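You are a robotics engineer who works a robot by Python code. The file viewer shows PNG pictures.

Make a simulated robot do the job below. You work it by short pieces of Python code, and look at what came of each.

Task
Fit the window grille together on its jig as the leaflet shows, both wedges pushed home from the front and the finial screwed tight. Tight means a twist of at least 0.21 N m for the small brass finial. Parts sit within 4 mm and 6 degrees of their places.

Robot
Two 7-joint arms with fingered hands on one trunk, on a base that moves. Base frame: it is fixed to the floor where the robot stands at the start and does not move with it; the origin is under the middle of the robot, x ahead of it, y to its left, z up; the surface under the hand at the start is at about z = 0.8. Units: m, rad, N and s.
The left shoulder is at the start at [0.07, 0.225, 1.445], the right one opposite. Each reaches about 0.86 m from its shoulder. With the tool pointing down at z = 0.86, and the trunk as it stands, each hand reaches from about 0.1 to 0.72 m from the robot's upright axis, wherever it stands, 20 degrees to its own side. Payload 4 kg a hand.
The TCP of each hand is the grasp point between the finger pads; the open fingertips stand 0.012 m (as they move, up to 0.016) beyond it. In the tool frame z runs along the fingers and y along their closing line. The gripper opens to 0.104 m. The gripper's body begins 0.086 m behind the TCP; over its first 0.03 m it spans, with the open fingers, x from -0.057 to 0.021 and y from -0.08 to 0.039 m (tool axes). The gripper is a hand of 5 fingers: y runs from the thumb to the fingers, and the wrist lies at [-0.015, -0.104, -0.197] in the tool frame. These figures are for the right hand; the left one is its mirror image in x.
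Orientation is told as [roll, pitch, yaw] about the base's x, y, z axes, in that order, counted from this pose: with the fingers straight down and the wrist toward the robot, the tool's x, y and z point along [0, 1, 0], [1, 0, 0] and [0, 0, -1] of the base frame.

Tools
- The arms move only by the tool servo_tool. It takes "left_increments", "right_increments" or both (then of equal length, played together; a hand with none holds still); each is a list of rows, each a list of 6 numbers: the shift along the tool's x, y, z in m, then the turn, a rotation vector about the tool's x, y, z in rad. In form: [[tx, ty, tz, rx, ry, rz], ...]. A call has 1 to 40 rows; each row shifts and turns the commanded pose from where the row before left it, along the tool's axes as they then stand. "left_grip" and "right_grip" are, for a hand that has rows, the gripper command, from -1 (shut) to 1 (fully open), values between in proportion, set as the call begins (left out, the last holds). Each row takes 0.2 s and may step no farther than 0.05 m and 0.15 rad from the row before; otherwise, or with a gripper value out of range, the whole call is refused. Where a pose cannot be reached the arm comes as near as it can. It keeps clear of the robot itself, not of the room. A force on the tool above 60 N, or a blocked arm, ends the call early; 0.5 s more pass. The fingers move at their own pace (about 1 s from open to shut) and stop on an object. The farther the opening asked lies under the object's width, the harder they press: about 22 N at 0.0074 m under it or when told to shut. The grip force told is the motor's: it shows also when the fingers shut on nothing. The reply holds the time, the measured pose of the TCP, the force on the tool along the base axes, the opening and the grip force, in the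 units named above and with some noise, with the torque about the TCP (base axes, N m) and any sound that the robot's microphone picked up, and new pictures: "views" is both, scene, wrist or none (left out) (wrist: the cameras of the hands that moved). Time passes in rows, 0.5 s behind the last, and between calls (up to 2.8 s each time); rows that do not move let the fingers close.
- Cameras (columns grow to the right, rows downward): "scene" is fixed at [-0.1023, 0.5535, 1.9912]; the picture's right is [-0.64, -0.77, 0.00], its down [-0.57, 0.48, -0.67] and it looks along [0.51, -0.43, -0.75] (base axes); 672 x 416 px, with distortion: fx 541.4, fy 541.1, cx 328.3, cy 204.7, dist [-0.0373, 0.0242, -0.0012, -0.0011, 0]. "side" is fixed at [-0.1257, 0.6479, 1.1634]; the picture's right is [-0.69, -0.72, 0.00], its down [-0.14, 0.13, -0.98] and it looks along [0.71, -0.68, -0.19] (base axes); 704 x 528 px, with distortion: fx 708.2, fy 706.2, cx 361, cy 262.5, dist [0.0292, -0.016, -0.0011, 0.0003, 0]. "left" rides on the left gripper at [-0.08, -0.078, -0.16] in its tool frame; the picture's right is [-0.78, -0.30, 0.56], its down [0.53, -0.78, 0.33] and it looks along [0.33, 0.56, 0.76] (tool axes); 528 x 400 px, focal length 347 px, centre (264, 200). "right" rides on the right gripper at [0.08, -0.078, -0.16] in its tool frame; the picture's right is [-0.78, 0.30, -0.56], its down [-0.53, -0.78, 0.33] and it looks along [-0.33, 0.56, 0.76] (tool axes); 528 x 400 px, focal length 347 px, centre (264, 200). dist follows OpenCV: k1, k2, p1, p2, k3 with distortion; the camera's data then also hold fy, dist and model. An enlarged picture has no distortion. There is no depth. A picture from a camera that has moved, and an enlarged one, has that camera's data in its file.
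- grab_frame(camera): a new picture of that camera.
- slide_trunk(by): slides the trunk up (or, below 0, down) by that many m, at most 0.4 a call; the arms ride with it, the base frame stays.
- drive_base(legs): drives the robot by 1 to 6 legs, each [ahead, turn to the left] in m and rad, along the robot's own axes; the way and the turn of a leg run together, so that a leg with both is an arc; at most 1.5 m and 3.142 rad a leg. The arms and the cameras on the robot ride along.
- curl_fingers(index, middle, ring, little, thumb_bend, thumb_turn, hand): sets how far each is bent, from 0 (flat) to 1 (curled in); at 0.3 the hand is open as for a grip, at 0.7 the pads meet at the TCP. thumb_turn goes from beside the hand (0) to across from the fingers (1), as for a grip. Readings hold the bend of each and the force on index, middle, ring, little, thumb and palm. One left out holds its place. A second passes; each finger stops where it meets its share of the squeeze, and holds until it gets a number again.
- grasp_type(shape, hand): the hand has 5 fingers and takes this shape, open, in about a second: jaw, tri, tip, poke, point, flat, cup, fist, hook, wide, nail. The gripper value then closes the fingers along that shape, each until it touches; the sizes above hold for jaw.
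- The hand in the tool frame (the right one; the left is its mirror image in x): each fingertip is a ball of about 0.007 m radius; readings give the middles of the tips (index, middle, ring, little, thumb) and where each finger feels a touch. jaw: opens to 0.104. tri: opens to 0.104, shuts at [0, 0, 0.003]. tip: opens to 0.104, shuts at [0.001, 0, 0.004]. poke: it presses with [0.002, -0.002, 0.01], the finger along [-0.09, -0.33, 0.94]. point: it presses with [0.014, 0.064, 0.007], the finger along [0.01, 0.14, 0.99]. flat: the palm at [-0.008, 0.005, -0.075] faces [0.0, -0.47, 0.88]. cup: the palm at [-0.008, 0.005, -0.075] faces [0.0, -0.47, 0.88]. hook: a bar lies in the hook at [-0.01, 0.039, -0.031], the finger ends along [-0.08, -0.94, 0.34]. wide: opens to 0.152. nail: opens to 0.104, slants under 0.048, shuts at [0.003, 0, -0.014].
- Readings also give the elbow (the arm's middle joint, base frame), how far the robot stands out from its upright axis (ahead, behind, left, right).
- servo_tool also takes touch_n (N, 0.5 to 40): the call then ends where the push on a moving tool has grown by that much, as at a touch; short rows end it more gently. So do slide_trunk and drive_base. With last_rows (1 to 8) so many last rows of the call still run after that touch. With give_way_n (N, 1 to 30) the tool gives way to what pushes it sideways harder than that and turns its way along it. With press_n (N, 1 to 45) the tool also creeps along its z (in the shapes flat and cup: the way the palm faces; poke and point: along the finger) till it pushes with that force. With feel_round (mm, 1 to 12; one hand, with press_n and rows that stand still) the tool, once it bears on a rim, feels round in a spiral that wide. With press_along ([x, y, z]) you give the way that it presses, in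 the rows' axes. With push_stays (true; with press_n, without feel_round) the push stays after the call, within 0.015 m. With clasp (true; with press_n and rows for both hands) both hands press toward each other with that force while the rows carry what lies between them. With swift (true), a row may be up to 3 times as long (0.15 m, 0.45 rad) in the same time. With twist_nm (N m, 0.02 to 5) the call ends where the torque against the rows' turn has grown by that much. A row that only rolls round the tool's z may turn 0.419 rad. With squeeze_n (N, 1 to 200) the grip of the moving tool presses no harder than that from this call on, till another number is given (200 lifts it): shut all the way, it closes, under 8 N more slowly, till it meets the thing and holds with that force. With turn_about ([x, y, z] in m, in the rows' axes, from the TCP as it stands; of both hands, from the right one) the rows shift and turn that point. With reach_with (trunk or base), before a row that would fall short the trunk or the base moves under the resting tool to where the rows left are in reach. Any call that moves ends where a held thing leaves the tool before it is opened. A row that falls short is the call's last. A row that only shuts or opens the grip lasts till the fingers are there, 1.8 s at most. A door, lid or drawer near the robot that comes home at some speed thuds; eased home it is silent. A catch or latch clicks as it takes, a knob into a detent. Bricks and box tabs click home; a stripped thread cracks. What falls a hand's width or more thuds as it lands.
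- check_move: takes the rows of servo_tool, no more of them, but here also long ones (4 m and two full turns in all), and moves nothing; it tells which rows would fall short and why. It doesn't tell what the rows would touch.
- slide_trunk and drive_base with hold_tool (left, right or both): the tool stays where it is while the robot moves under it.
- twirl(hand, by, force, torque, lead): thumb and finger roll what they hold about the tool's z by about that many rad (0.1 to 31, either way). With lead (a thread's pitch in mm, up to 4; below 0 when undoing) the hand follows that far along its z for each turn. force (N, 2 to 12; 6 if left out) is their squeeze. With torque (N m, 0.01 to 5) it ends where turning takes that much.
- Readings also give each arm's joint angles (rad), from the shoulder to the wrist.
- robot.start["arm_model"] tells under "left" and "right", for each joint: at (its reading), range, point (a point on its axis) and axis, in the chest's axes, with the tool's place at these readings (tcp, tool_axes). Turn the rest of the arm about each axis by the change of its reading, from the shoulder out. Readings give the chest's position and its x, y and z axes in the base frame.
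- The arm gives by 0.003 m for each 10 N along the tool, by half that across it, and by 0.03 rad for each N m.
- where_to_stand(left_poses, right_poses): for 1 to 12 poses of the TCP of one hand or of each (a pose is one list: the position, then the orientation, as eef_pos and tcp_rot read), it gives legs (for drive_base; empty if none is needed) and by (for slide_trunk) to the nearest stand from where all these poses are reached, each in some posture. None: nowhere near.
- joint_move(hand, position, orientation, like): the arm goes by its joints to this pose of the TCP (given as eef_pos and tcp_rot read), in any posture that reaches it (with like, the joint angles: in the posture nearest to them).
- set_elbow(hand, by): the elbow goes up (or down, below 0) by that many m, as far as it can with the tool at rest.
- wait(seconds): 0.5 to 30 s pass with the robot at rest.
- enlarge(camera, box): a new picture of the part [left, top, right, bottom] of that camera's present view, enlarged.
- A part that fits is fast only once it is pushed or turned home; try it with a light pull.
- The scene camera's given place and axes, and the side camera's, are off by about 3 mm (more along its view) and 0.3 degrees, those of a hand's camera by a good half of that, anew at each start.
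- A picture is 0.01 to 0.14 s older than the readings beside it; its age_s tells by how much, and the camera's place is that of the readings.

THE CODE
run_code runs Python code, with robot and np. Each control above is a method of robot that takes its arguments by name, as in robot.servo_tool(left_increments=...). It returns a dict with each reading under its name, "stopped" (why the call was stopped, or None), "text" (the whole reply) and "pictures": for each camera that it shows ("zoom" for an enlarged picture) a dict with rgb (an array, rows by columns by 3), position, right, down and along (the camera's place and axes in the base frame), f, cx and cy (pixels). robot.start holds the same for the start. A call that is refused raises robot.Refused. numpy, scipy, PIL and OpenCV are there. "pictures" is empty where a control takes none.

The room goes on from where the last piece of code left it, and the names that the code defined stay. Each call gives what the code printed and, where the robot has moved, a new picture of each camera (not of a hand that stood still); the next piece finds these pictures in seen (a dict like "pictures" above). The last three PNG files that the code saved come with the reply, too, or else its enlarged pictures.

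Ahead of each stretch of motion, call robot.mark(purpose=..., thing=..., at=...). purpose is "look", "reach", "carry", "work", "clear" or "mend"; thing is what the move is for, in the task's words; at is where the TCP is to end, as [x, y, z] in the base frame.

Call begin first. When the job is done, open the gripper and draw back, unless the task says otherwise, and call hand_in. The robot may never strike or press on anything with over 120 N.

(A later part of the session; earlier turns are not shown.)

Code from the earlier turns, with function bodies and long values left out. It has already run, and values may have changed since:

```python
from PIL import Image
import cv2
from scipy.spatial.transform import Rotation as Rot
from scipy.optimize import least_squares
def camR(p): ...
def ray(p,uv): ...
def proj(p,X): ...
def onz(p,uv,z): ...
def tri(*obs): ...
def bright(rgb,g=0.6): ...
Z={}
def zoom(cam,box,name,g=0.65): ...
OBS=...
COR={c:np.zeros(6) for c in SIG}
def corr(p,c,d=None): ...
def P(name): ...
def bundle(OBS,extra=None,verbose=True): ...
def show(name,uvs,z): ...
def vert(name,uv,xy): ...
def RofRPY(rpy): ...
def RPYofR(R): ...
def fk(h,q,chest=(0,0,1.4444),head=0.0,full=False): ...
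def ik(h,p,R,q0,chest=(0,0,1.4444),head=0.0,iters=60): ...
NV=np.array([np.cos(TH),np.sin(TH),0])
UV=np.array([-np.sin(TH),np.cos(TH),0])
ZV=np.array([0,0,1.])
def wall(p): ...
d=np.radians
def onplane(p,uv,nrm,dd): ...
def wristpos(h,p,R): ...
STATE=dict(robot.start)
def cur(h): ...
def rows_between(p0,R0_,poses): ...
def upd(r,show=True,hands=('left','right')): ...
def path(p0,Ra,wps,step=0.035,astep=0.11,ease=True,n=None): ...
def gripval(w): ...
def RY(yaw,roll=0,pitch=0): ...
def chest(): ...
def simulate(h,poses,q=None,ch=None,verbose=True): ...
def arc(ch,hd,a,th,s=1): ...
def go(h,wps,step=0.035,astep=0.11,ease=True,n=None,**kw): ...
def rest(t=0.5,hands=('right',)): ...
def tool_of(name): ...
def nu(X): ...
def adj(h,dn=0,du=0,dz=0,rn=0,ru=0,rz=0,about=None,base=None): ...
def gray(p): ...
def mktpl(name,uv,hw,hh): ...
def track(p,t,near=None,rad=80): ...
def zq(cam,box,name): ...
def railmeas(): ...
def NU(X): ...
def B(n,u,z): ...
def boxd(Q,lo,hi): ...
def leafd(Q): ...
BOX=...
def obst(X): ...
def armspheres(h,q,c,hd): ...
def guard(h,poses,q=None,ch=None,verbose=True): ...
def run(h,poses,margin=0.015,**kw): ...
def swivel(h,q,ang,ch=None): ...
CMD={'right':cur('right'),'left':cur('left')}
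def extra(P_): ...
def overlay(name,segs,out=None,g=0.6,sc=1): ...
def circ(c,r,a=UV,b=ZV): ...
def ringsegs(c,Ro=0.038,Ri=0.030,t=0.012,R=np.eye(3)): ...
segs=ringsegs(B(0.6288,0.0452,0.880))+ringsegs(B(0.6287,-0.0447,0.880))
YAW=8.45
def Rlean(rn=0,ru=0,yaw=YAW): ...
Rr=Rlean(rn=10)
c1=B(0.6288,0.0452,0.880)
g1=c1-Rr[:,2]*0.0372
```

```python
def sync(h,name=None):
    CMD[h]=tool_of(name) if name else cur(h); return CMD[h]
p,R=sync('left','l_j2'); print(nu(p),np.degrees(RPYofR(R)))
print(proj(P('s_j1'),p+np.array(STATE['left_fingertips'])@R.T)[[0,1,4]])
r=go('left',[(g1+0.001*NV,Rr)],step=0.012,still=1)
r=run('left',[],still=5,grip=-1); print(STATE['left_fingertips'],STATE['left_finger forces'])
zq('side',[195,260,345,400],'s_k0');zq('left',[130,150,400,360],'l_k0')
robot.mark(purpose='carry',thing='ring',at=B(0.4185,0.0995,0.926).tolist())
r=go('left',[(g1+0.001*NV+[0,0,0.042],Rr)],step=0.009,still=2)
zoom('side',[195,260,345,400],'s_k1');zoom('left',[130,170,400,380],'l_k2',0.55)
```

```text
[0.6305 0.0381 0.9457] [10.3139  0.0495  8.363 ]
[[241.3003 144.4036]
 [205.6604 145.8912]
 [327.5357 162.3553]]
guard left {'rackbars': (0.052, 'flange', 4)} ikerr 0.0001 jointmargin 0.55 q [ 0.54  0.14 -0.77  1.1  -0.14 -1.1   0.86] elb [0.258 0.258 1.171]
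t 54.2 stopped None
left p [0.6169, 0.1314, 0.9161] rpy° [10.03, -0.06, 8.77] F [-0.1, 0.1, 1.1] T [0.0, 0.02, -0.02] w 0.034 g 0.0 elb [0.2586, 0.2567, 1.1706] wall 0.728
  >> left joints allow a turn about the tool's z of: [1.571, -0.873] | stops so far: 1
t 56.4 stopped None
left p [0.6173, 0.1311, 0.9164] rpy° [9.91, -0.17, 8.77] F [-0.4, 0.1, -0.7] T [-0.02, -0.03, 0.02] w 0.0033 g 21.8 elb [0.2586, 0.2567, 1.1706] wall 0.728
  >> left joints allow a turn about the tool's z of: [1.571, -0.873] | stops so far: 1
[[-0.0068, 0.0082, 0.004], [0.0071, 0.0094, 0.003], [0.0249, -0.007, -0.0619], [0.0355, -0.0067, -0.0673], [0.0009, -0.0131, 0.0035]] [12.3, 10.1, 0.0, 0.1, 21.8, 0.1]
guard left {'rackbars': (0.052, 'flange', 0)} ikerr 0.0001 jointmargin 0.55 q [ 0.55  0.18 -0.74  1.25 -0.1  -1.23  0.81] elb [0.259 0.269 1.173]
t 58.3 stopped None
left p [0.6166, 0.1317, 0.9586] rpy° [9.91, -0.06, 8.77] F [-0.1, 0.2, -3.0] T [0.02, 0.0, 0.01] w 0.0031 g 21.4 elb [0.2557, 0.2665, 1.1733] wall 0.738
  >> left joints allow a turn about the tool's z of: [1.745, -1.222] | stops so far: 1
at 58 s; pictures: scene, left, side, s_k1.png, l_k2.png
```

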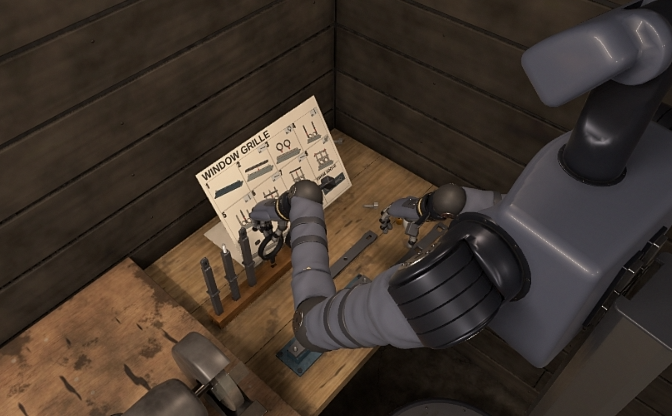

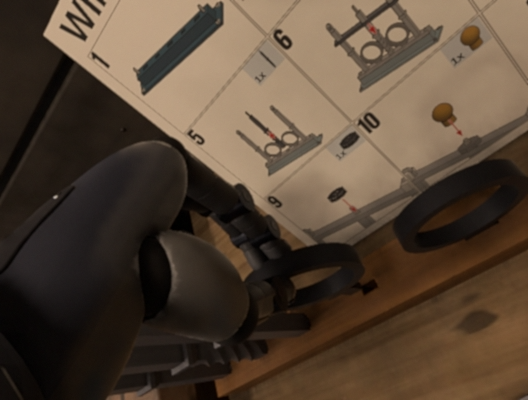

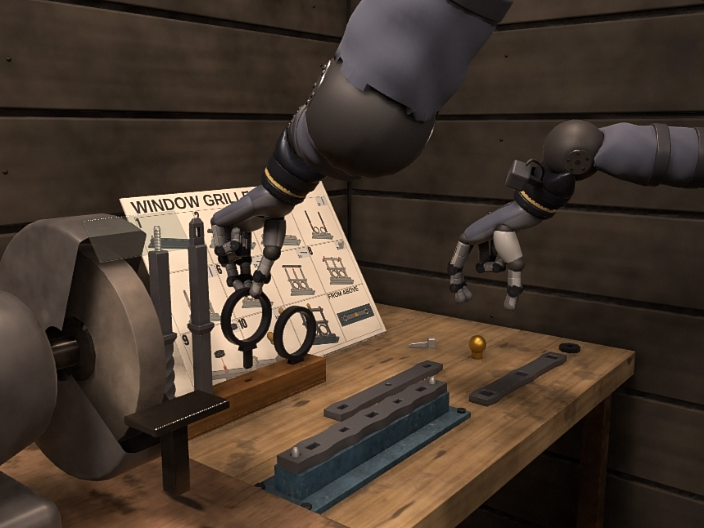

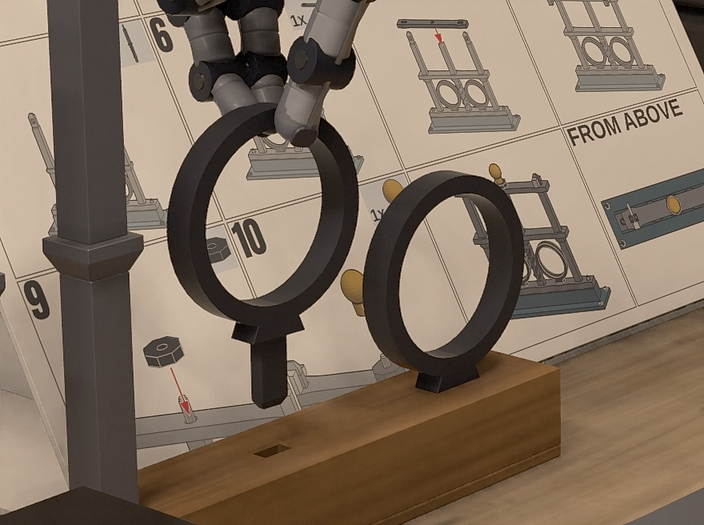

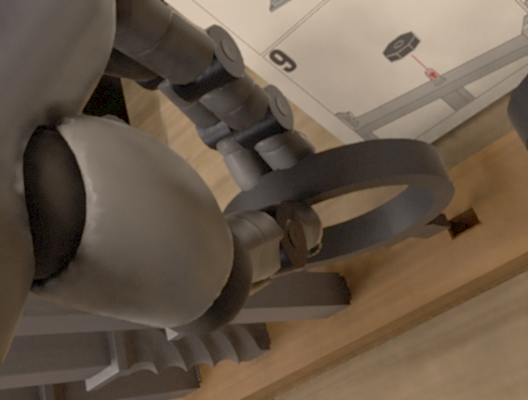

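```python
t1=B(0.4185+0.001,0.106-0.0065,0.9585)
r=go('left',[(B(0.55,0.046,0.965),Rr),(B(0.45,0.09,0.966),Rr),(t1,Rr)],step=0.03,still=3)
zoom('side',[265,310,395,450],'s_m1');zoom('left',[230,200,430,350],'l_m2',0.5)
```

```text
guard left {'grinder': (0.028, 'upper', 4), 'otherarm': (0.029, 'cam', 8)} ikerr 0.0000 jointmargin 0.52 q [ 0.03  0.47 -0.8   2.   -0.29 -1.46  0.98] elb [0.099 0.362 1.144]
t 61.0 stopped None
left p [0.3987, 0.1609, 0.9592] rpy° [9.91, -0.17, 8.77] F [-0.3, 0.1, -1.1] T [-0.02, -0.01, 0.03] w 0.0023 g 22.1 elb [0.1033, 0.3663, 1.1493] wall 0.859
  >> left joints allow a turn about the tool's z of: [4.538, -1.396] | stops so far: 1
at 61 s; pictures: scene, left, side, s_m1.png, l_m2.png
```

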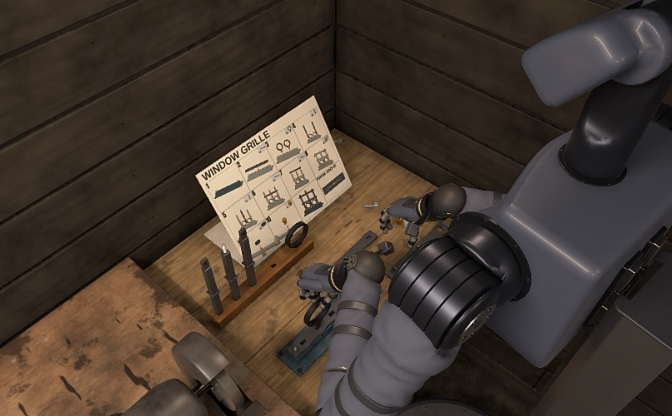

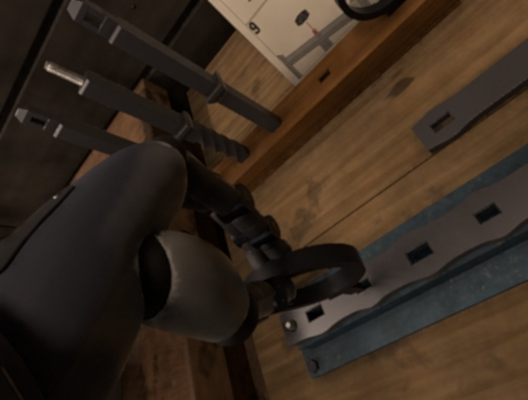

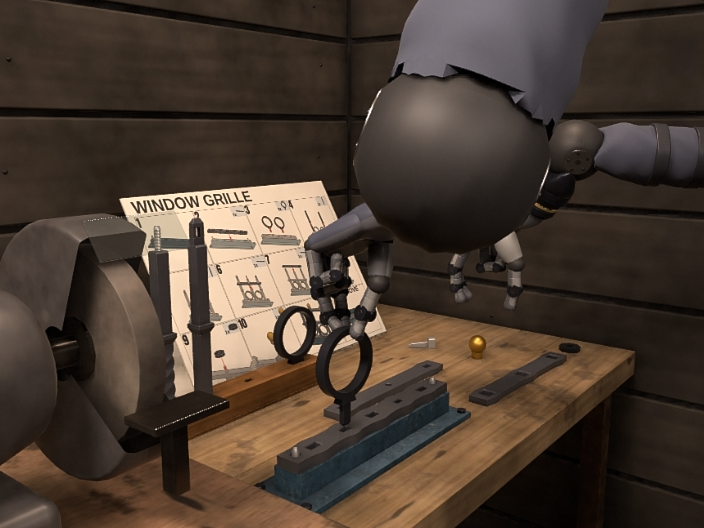

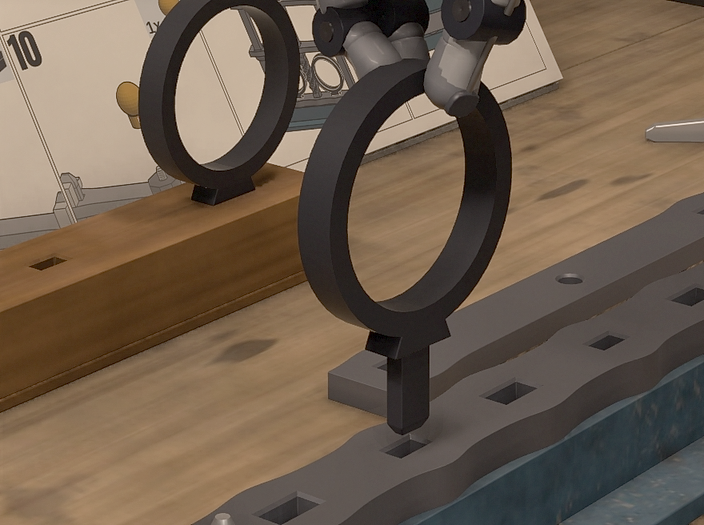

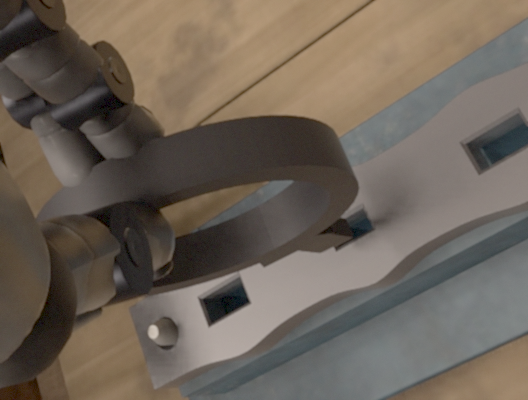

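```python
zoom('left',[390,180,528,285],'l_m3',0.5);zoom('left',[0,0,180,140],'l_m4',0.5);zoom('left',[275,260,395,350],'l_m5',0.5)
```

```text
at 61 s; pictures: l_m3.png, l_m4.png, l_m5.png
```

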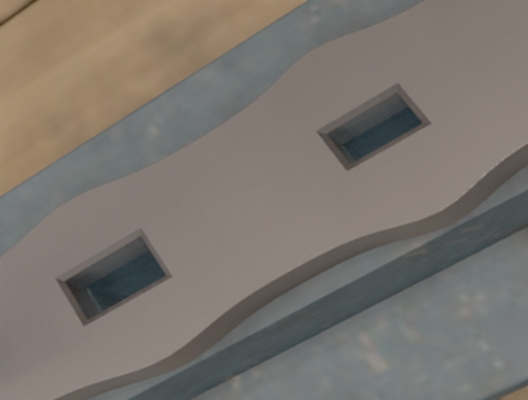

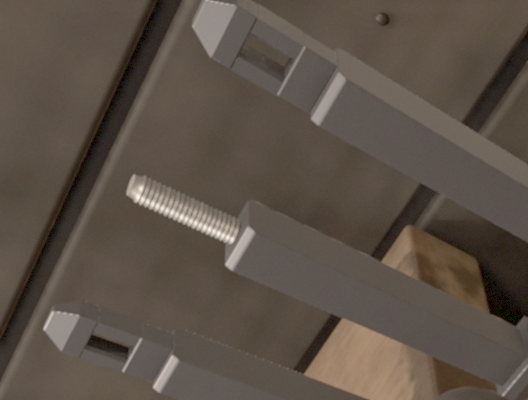

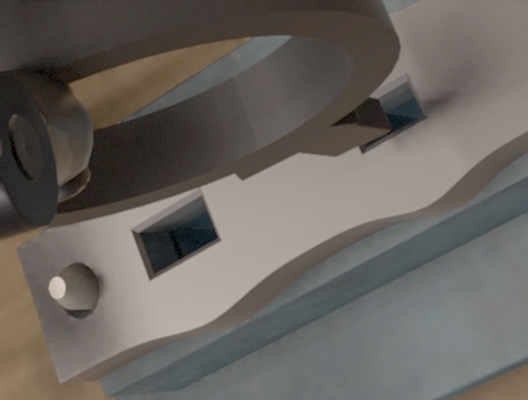

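```python
OBS['hC']['l_m3']=(114,277);OBS['hrR']={'l_m3':(374,126.5),'s_h3':(437,143)}
OBS['pinL']['l_m5']=(57,288);OBS['hL']['l_m5']=(176.5,234)
OBS['stud_top']['l_m4']=(132,186);OBS['barA_top']['l_m4']=(200,18)
OBS['barB_top']={'l_m4':(48,321),'c_bar':(200,144)}
def extra(P_):
    r=[]
    for grp in (['br_h0','br_h1','br_c','br_nl','br_nr','br_fl','br_fr'],['mr_R','mr_C','mr_L','mr_Rf','mr_Rn','mr_Lf'],['tr_R','tr_C','tr_L','tr_Rf','tr_Rn','tr_Ln'],['jR','jrR'],['hL','hrL','hC','hrR','hR'],['pinL','pinR']):
        z=np.array([P_[g][2] for g in grp]); r+=list((z-z.mean())/0.0003)
    r.append((P_['hC'][2]-P_['jR'][2]-0.012)/0.0003)
    return r
PT=bundle(OBS,extra,False)
for k in ['pinL','hL','hrL','hC','hrR','hR','pinR','barA_top','stud_top','barB_top']: print(k,nu(PT[k]),{n:np.round(proj(P(n),PT[k])[0]-uv,1).tolist() for n,uv in OBS[k].items()})
print(COR)
from scipy.ndimage import map_coordinates, gaussian_filter
def boxedges(c,hx,hy,z0,z1,R,hx1=None,hy1=None):
    hx1=hx if hx1 is None else hx1; hy1=hy if hy1 is None else hy1
    q=[(1,1),(1,-1),(-1,-1),(-1,1),(1,1)]
    a=np.array([c+R@(sx*hx*NV+sy*hy*UV+z0*ZV) for sx,sy in q]);b=np.array([c+R@(sx*hx1*NV+sy*hy1*UV+z1*ZV) for sx,sy in q])
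    return [a,b]+[np.array([a[i],b[i]]) for i in range(4)]
def ringmodel(c,R):
    s=ringsegs(c,0.0378,0.031,0.012,R)
    s+=[(e,(255,255,0)) for e in boxedges(c,0.006,0.012,-0.0422,-0.0422,R)[:1]+boxedges(c,0.003,0.0058,-0.0422,-0.0657,R)+boxedges(c,0.0015,0.0043,-0.0682,-0.0682,R)[:1]]
    return s
def Rnuz(a): return Rot.from_rotvec(a[0]*NV+a[1]*UV+a[2]*ZV).as_matrix()
def edgefit(samples,x0,names,prior,iters=(14,9,6,4,3),verbose=True):
    # samples(x,p) -> (points, tangents) ; darker object assumed not required
    x=np.array(x0,float); G={n:gaussian_filter(np.log(np.asarray(Z[n]['rgb']).astype(float)+12),(1,1,0)) for n in names}
    for rad in iters:
        data=[]
        for n in names:
            p=P(n); X,T,keep=samples(x,p,n); uv=proj(p,X); tv=proj(p,X+T*1e-4)-uv; nv=np.c_[-tv[:,1],tv[:,0]]; nv/=np.linalg.norm(nv,axis=1)[:,None]+1e-12
            s=np.arange(-rad-1,rad+1.01,0.5); Q=uv[:,None]+s[None,:,None]*nv[:,None]
            I=np.stack([map_coordinates(G[n][...,k],[Q[...,1],Q[...,0]],order=1,mode='nearest') for k in range(3)],-1)
            g=np.linalg.norm(I[:,2:]-I[:,:-2],axis=-1); j=(g*np.exp(-0.5*(s[1:-1]/rad/1.2)**2)).argmax(1); gm=g[np.arange(len(j)),j]
            H,W=G[n].shape[:2]; ok=keep&(gm>0.06)&(uv[:,0]>3)&(uv[:,1]>3)&(uv[:,0]<W-3)&(uv[:,1]<H-3)
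            data.append((n,p,ok,uv+s[1:-1][j][:,None]*nv,nv))
        def f(y):
            r=list((y-x0)/prior)
            for n,p,ok,tg,nv in data:
                X,_,_=samples(y,p,n); r+=list((((proj(p,X)-tg)*nv).sum(1))[ok]/1.5)
            return np.array(r)
        s_=least_squares(f,x,x_scale=prior,loss='cauchy',f_scale=max(1,rad/5)); x=s_.x
    if verbose:
        res=s_.fun[len(x):]*1.5; print('n',[(dd[0],int(dd[2].sum())) for dd in data],'med res',np.median(np.abs(res)).round(2),'sd',np.sqrt(np.diag(np.linalg.inv(s_.jac.T@s_.jac))).round(5))
    return x
def ringsamp(x,p,n):
    c=B(*x[:3]);R=Rnuz(x[3:6]);t=np.linspace(0,2*np.pi,72,endpoint=False);rad=np.outer(np.cos(t),R@UV)+np.outer(np.sin(t),R@ZV);tan=np.outer(-np.sin(t),R@UV)+np.outer(np.cos(t),R@ZV)
    X=[];T=[];K=[]
    for s in(-1,1):
        for r_,sg in((0.0378,1),(0.031,-1)):
            Y=c+R@NV*s*0.006+r_*rad; v=p['position']-Y; f1=(v@(R@NV))*s>0; f2=(v*rad).sum(1)*sg>0
            k=(f1!=f2)&(np.sin(t)<0.75)&(np.sin(t)>-0.9)
            if n[0]=='l': k&=(np.cos(t)<0.1)&(np.sin(t)>-0.5)
            X.append(Y);T.append(tan);K.append(k)
    if n[0]!='l':
        for sx,sy in((1,1),(-1,-1)):
            zz=np.linspace(-0.050,-0.064,10);Y=c+(R@(sx*0.003*NV+sy*0.0058*UV))+np.outer(zz,R@ZV);X.append(Y);T.append(np.tile(R@ZV,(10,1)));K.append(np.ones(10,bool))
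    return np.vstack(X),np.vstack(T),np.concatenate(K)
x=edgefit(ringsamp,[0.4185,0.106,0.922,0,0,0],['s_m1','l_m2'],np.array([.003]*3+[.05]*3),iters=(20,14,9,6,4,3))
c=B(*x[:3]);R=Rnuz(x[3:]);print(x[:3],np.degrees(x[3:]),'tip',nu(c-0.0682*R@ZV))
for n in ['s_m1','l_m2']: overlay(n,ringmodel(c,R),sc=1.5)
```

```text
pinL [0.4193 0.1813 0.8538] {'s_jigL': [-0.3, 0.3], 's_h1': [0.0, -0.6], 'r_h1': [-0.5, -0.0], 'l_m5': [1.5, 0.0]}
hL [0.4189 0.1559 0.8465] {'s_h1': [-0.3, -0.4], 'r_h1': [0.5, 0.5], 'l_m5': [-0.2, 1.0]}
hrL [0.4186 0.1057 0.8467] {'s_h1': [-0.5, 0.5], 'r_h1': [0.0, 0.8], 'r_h2': [1.1, 0.6]}
hC [0.4188 0.0558 0.8466] {'r_h2': [-1.1, -1.2], 's_h3': [1.2, -0.8], 'l_m3': [-1.0, -0.3]}
hrR [0.4187 0.0058 0.8465] {'l_m3': [-0.8, -0.1], 's_h3': [0.5, -0.3]}
hR [ 0.4176 -0.0441  0.8467] {'r_i1': [0.1, 0.8], 's_h2': [-0.7, 0.5], 's_h3': [0.6, -0.4]}
pinR [ 0.4185 -0.0703  0.8538] {'s_jigR': [0.1, 0.7], 's_top': [0.2, -0.4], 'c_top': [-0.3, -0.4], 'c_jig': [0.7, -0.5], 'r_i1': [-0.6, -0.9]}
barA_top [0.6276 0.1205 1.0581] {'s_bar': [0.0, 0.0], 'c_bar': [-0.3, 2.0], 'l_m4': [-0.2, -1.6]}
stud_top [0.6286 0.1749 1.0547] {'s_bar': [0.3, -0.3], 'c_bar': [-0.6, -0.6], 'l_m4': [0.5, 0.8]}
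barB_top [0.6279 0.2301 1.0587] {'l_m4': [-0.0, -0.0], 'c_bar': [0.0, 0.0]}
{'side': array([0.0013, 0.0006, 0.0041, 0.0025, 0.0017, 0.0018]), 'scene': array([ 0.0015,  0.0003, -0.0004, -0.0017, -0.0007,  0.0013]), 'right': array([-0.0003, -0.0017,  0.0008, -0.0002, -0.0021,  0.0003]), 'left': array([-0.0004, -0.001 ,  0.0012,  0.0006, -0.0006,  0.0003])}
n [('s_m1', 108), ('l_m2', 25)] med res 0.47 sd [0.0001 0.0001 0.0001 0.0054 0.0038 0.0024]
[0.4164 0.1069 0.9217] [ 0.7268  0.2069 -3.1286] tip [0.4162 0.1078 0.8536]
at 61 s; pictures: s_m1.png, l_m2.png
```

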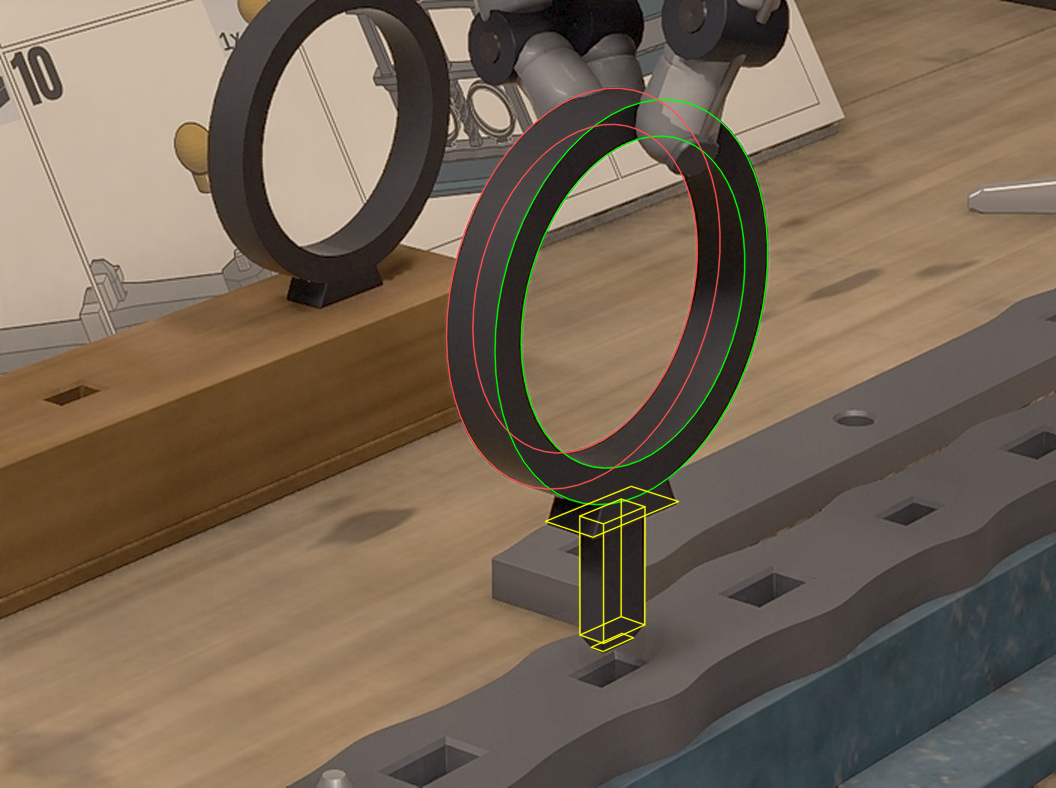

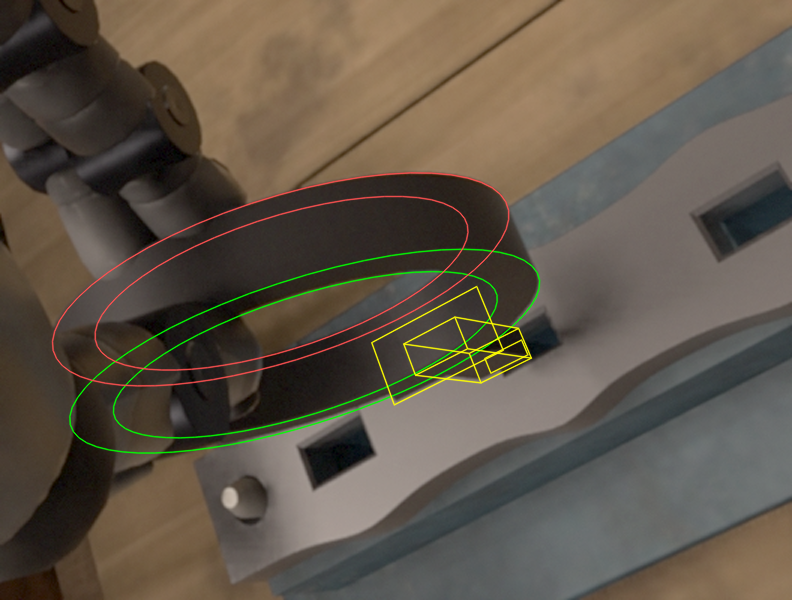

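```python
def insert_poses(h,tip,ang,hole,zs,ztop):
    a=np.degrees(ang); dn,du=hole[0]-tip@NV,hole[1]-tip@UV
    b=adj(h,dn,du,0,-a[0],-a[1],-a[2],about=tip)
    return [(b[0]+[0,0,ztop+z-tip[2]],b[1]) for z in zs]
tip=c-0.0682*R@ZV
zs=[0.005,0.003,0.002,0.001,-0.0005,-0.002,-0.004,-0.007,-0.011,-0.015,-0.019,-0.0225,-0.025,-0.0265,-0.028]
r=run('left',insert_poses('left',tip,x[3:],(0.4186,0.1058),zs,0.8466),touch_n=6)
zoom('side',[265,310,395,450],'s_m1');zoom('left',[230,200,430,350],'l_m2',0.5)
```

```text
guard left {'otherarm': (0.028, 'cam', 0)} ikerr 0.0000 jointmargin 0.53 q [ 0.03  0.44 -0.82  1.88 -0.33 -1.39  1.08] elb [0.099 0.355 1.141]
t 64.7 stopped stopped in row 15 (left hand): the force on the tool changed by as much as was asked; the commanded pose now lies on the row's line, as far along as the tool got
left p [0.4008, 0.1599, 0.9257] rpy° [9.4, -0.17, 11.69] F [0.2, 0.1, 0.9] T [0.0, 0.01, -0.03] w 0.003 g 21.8 elb [0.0963, 0.3518, 1.1426] wall 0.846
  >> left joints allow a turn about the tool's z of: [4.538, -1.396] | stops so far: 1 | stopped in row 15 (left hand): the force on the tool changed by as much as was asked; the commanded pose now lies on the row's line, as far along as the tool got
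at 65 s; pictures: scene, left, side, s_m1.png, l_m2.png
```

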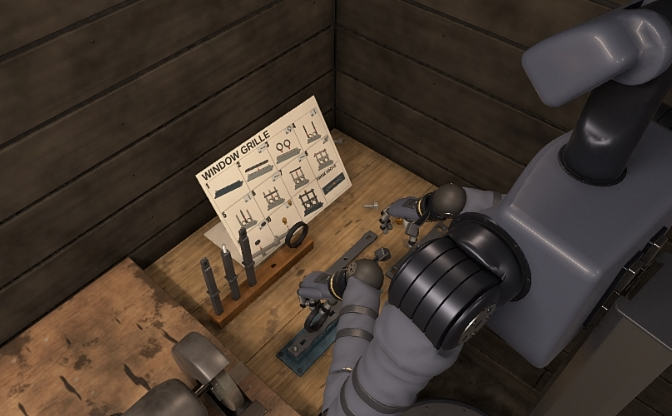

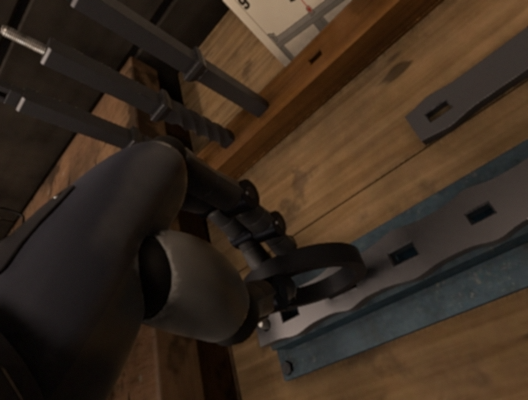

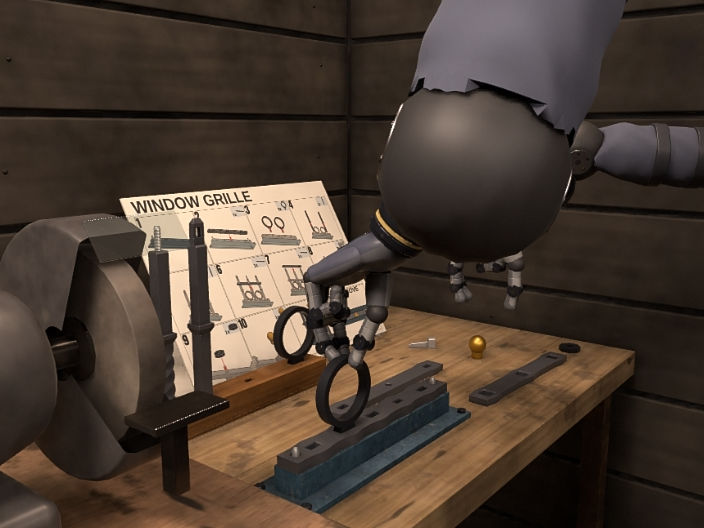

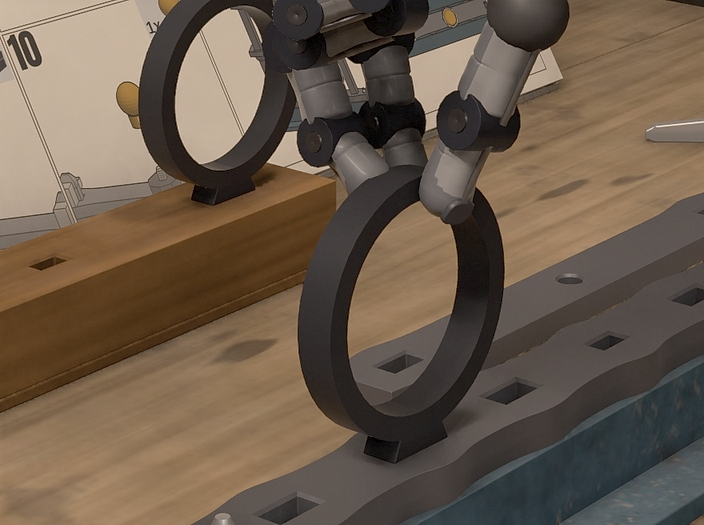

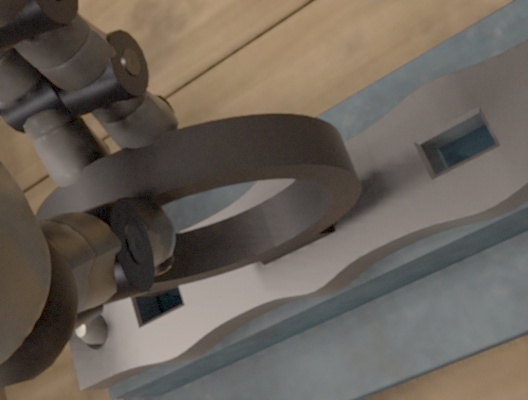

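```python
def run2(pl,pr,margin=0.015,**kw):
    n=max(len(pl),len(pr)); pl=pl+[pl[-1]]*(n-len(pl)); pr=pr+[pr[-1]]*(n-len(pr))
    for h,ps in(('left',pl),('right',pr)):
        m,e,q=guard(h,ps)
        if m<margin or e>0.002: raise RuntimeError('guard refused')
    r=upd(robot.servo_tool(left_increments=rows_between(*CMD['left'],pl),right_increments=rows_between(*CMD['right'],pr),**kw))
    for h,ps in(('left',pl),('right',pr)): CMD[h]=cur(h) if r['stopped'] else (np.array(ps[-1][0],float),ps[-1][1])
    return r
BOX['grille']=([0.40,-0.08,0.8],[0.437,0.195,0.93])
x=edgefit(ringsamp,[0.4185,0.106,0.889,0,0,0],['s_m1','l_m2'],np.array([.003]*3+[.05]*3),iters=(9,6,4,3));print(x[:3],np.degrees(x[3:]))
c2=B(0.6287,-0.0447,0.880); R2=Rlean(); g2=c2+0.0372*ZV+0.001*NV
robot.mark(purpose='reach',thing='ring',at=g2.tolist())
p,R=sync('left')
pl=[(p,R),(p+[0,0,0.002],R)]+path(p+[0,0,0.002],R,[(p+[0,0,0.03],R),(B(0.52,0.03,0.97),Rlean(rn=5)),(g2+[0,0,0.04]-0.008*NV,R2),(g2+[0,0,0.024],R2)],step=0.035)
pl+=[pl[-1]]
MRC=(PT['mr_L']+PT['mr_R']+PT['mr_C'])/3
sync('right'); pr=path(*CMD['right'],[([MRC[0]+0.004,MRC[1],0.925],RY(5.9))],step=0.02)
r=run2(pl,pr,left_grip=gripval(0.036))
zoom('side',[195,260,345,400],'s_n1');zoom('left',[130,150,400,360],'l_n2',0.55)
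x=edgefit(ringsamp,[0.6287,-0.0447,0.880,0,0,0],['s_n1','l_n2'],np.array([.003]*3+[.02]*3),iters=(9,6,4,3));print(x[:3],np.degrees(x[3:]))
```

```text
n [('s_m1', 91), ('l_m2', 24)] med res 0.05 sd [0.0001 0.0001 0.0001 0.0114 0.0038 0.0024]
[0.419  0.1056 0.8898] [ 0.9246  0.4733 -1.4483]
guard left {'grinder': (0.032, 'upper', 6), 'otherarm': (0.028, 'cam', 4)} ikerr 0.0000 jointmargin 0.43 q [ 0.59  0.03 -0.75  1.06 -0.09 -1.06  0.92] elb [0.27  0.222 1.178]
guard right {'wallR': (0.038, 'upper', 13), 'otherarm': (0.043, 'cam', 0)} ikerr 0.0001 jointmargin 0.61 q [-0.08  0.6  -0.54  1.88  0.09 -0.94  0.65] elb [ 0.066 -0.4    1.166]
t 67.9 stopped None
left p [0.6289, 0.0492, 0.9412] rpy° [-0.29, -0.06, 8.42] F [0.5, -0.2, 0.1] T [0.01, 0.03, -0.01] w 0.034 g 0.1 elb [0.2674, 0.221, 1.176] wall 0.691
right p [0.4257, -0.2056, 0.9255] rpy° [0.17, -0.23, 5.84] F [-0.3, -0.4, 0.2] T [0.0, 0.02, 0.01] w 0.0558 g 0.1 elb [0.0657, -0.4029, 1.1653] wall 0.104
  >> left joints allow a turn about the tool's z of: [1.571, -0.698] | right joints allow a turn about the tool's z of: [1.571, -4.014] | stops so far: 1
n [('s_n1', 90), ('l_n2', 23)] med res 0.45 sd [0.0001 0.0001 0.0002 0.0132 0.0056 0.0032]
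[ 0.6291 -0.045   0.8803] [ 1.1325 -0.0046 -0.0973]
at 68 s; pictures: scene, right, left, side, s_n1.png, l_n2.png
```

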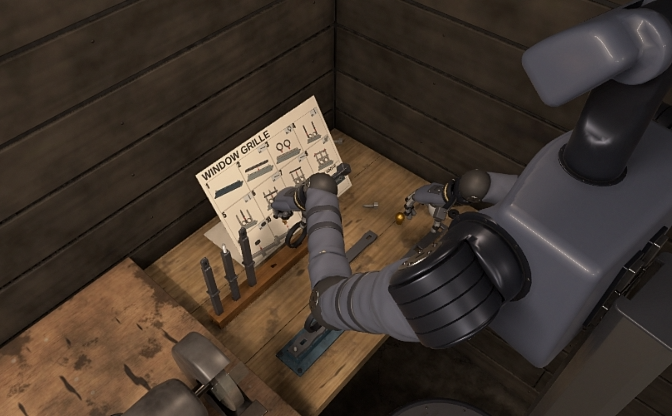

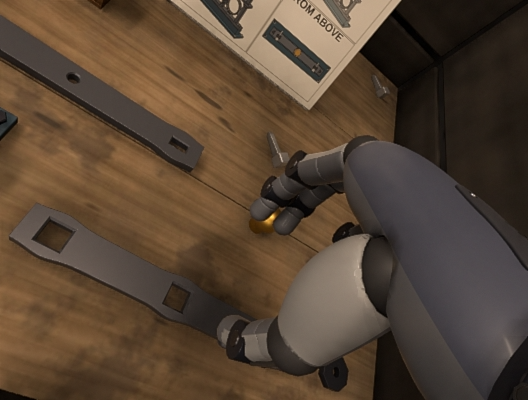

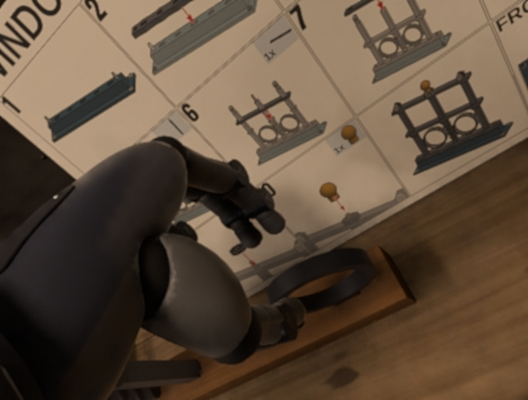

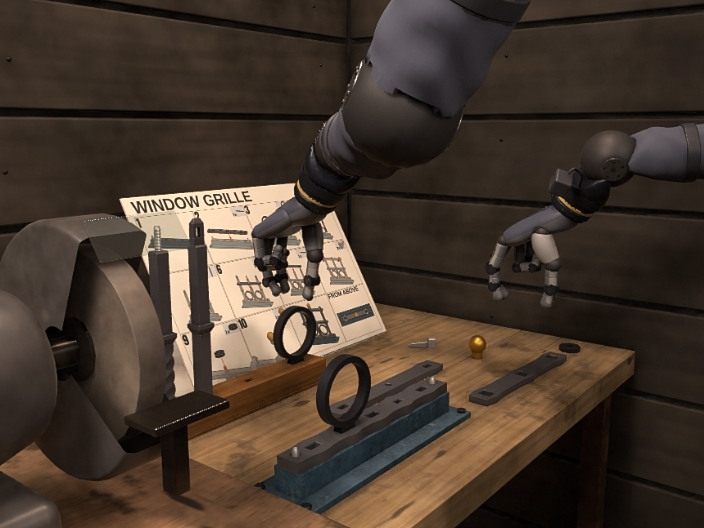

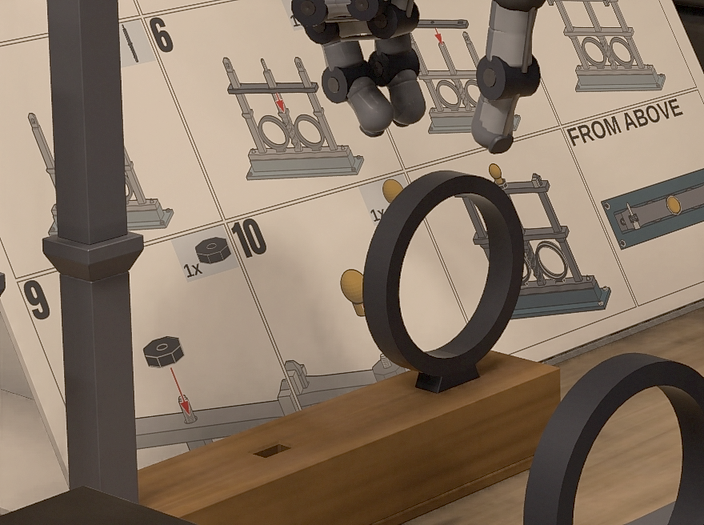

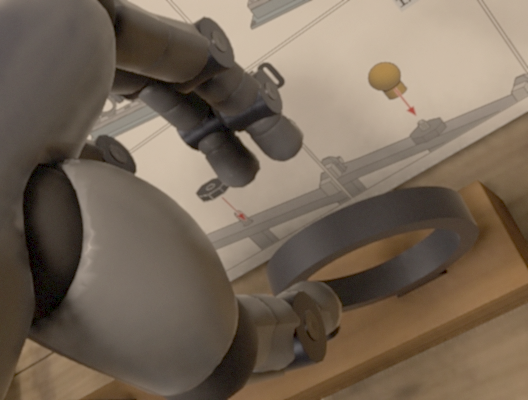

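```python
sync('left','l_n2')
g2=B(0.6291+0.0018,-0.045,0.9174)
r=go('left',[(g2,R2)],step=0.012,still=1)
r=run('left',[],still=5,grip=-1); print(STATE['left_fingertips'],STATE['left_finger forces'])
t2=B(0.4186+0.0025,0.0058,0.9595)
robot.mark(purpose='carry',thing='ring',at=(t2-[0,0,0.033]).tolist())
poses=path(*CMD['left'],[(g2+[0,0,0.04],R2)],step=0.011,ease=False)+path(g2+[0,0,0.04],R2,[(B(0.6,-0.04,0.966),R2),(B(0.47,-0.005,0.967),Rlean(yaw=YAW+1.5)),(t2,Rlean(yaw=YAW+2))],step=0.03)
r=run('left',poses,still=3)
zoom('side',[320,290,450,430],'s_m1');zoom('left',[230,200,430,350],'l_m2',0.5)
x=edgefit(ringsamp,[0.4185,0.006,0.922,0,0,0],['s_m1','l_m2'],np.array([.003]*3+[.05]*3),iters=(20,14,9,6,4,3))
c=B(*x[:3]);R=Rnuz(x[3:]);tip=c-0.0682*R@ZV;print(x[:3],np.degrees(x[3:]),'tip',nu(tip))
for n in ['s_m1','l_m2']: overlay(n,ringmodel(c,R),sc=1.3)
```

```text
guard left {} ikerr 0.0001 jointmargin 0.41 q [ 0.59  0.01 -0.75  0.96 -0.12 -0.98  0.94] elb [0.27  0.213 1.179]
t 69.1 stopped None
left p [0.6296, 0.0454, 0.9181] rpy° [-0.29, -0.06, 8.42] F [0.3, 0.6, 0.0] T [0.04, 0.02, 0.02] w 0.034 g 0.1 elb [0.2699, 0.2144, 1.1775] wall 0.684
  >> left joints allow a turn about the tool's z of: [1.396, -0.524] | stops so far: 1
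t 71.4 stopped None
left p [0.6295, 0.0452, 0.9181] rpy° [-0.29, -0.11, 8.42] F [1.0, -0.7, -0.1] T [-0.04, 0.01, 0.02] w 0.0012 g 22.1 elb [0.2679, 0.2117, 1.1771] wall 0.682
  >> left joints allow a turn about the tool's z of: [1.396, -0.524] | stops so far: 1
[[-0.005, 0.0073, 0.005], [0.008, 0.0094, 0.0035], [0.0243, -0.0064, -0.0627], [0.036, -0.0074, -0.0675], [0.0018, -0.0116, 0.0023]] [13.2, 9.6, 0.0, 0.0, 22.1, 0.0]
guard left {'grinder': (0.057, 'upper', 9), 'otherarm': (0.059, 'cam', 13)} ikerr 0.0000 jointmargin 0.42 q [ 0.07  0.28 -0.84  1.9  -0.33 -1.42  1.08] elb [0.113 0.302 1.127]
t 75.3 stopped None
left p [0.416, 0.0654, 0.9603] rpy° [0.29, 0.06, 10.6] F [-0.4, 0.0, -1.4] T [-0.02, -0.02, -0.03] w 0.0011 g 22.3 elb [0.1135, 0.2997, 1.13] wall 0.792
  >> left joints allow a turn about the tool's z of: [4.538, -0.873] | stops so far: 1
n [('s_m1', 106), ('l_m2', 27)] med res 0.28 sd [0.0001 0.0001 0.0002 0.0117 0.005  0.0019]
[0.4162 0.0085 0.9215] [ 5.2269  2.865  15.8325] tip [0.412  0.0142 0.8537]
at 75 s; pictures: scene, left, side, s_m1.png, l_m2.png
```

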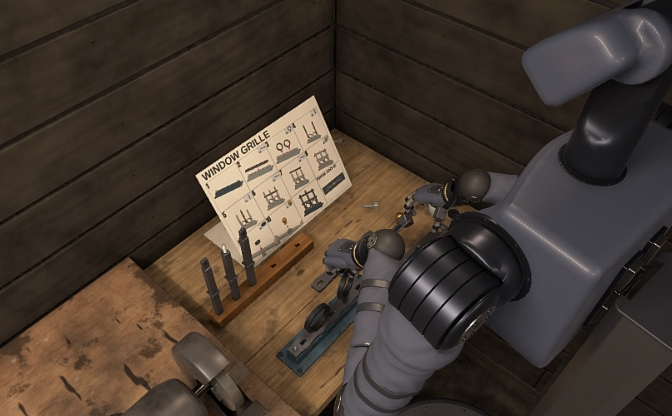

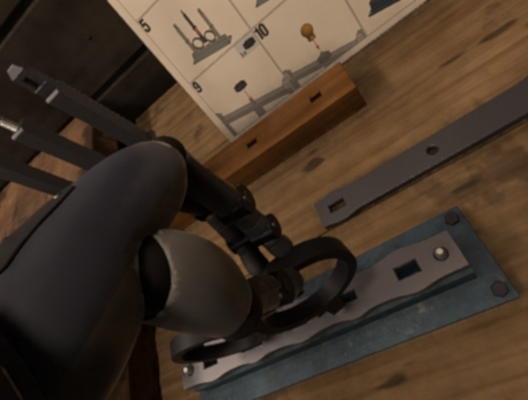

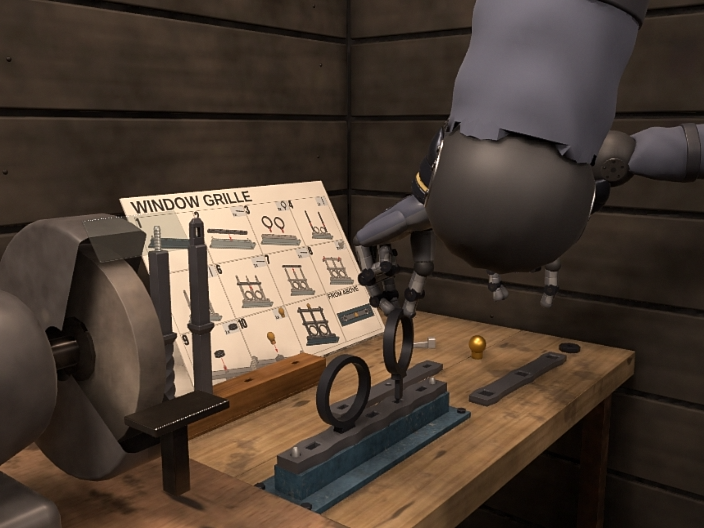

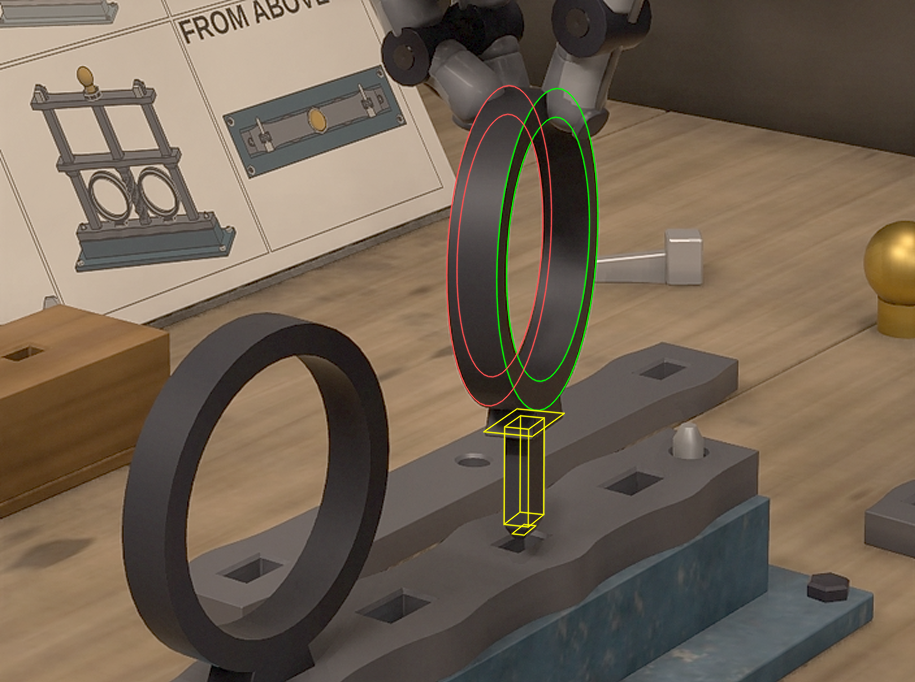

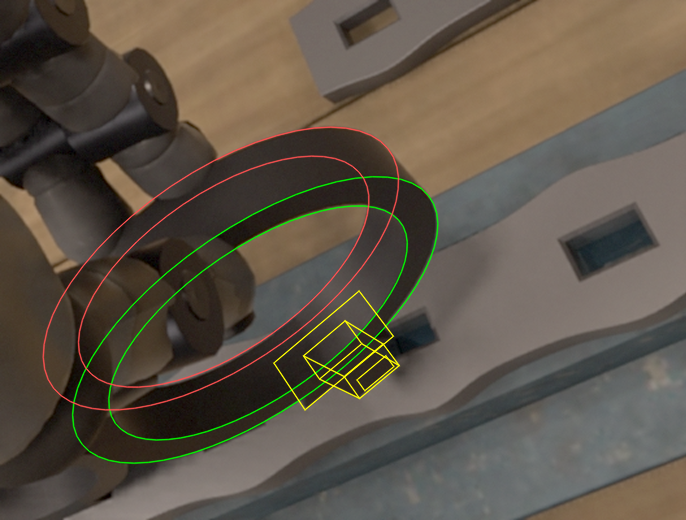

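```python
r=rest(0.5,('left',));print(STATE['left_fingertips'],STATE['left_finger forces'])
zoom('side',[365,360,435,415],'s_p1',0.45);zoom('left',[295,270,375,330],'l_p2',0.4);zoom('scene',[315,255,385,315],'c_p3',0.5)
```

```text
t 75.8 stopped None
left p [0.416, 0.0654, 0.9603] rpy° [0.17, 0.06, 10.6] F [-0.5, 0.5, -2.6] T [-0.02, 0.0, -0.02] w 0.0012 g 22.3 elb [0.1135, 0.2997, 1.13] wall 0.792
  >> stops so far: 1
[[-0.0071, 0.0091, 0.0061], [0.0095, 0.0092, 0.003], [0.0255, -0.0048, -0.0656], [0.0379, -0.0062, -0.0695], [-0.0014, -0.0127, 0.0025]] [13.8, 8.4, 0.0, 0.0, 22.3, 0.0]
at 76 s; pictures: scene, side, s_p1.png, l_p2.png, c_p3.png
```

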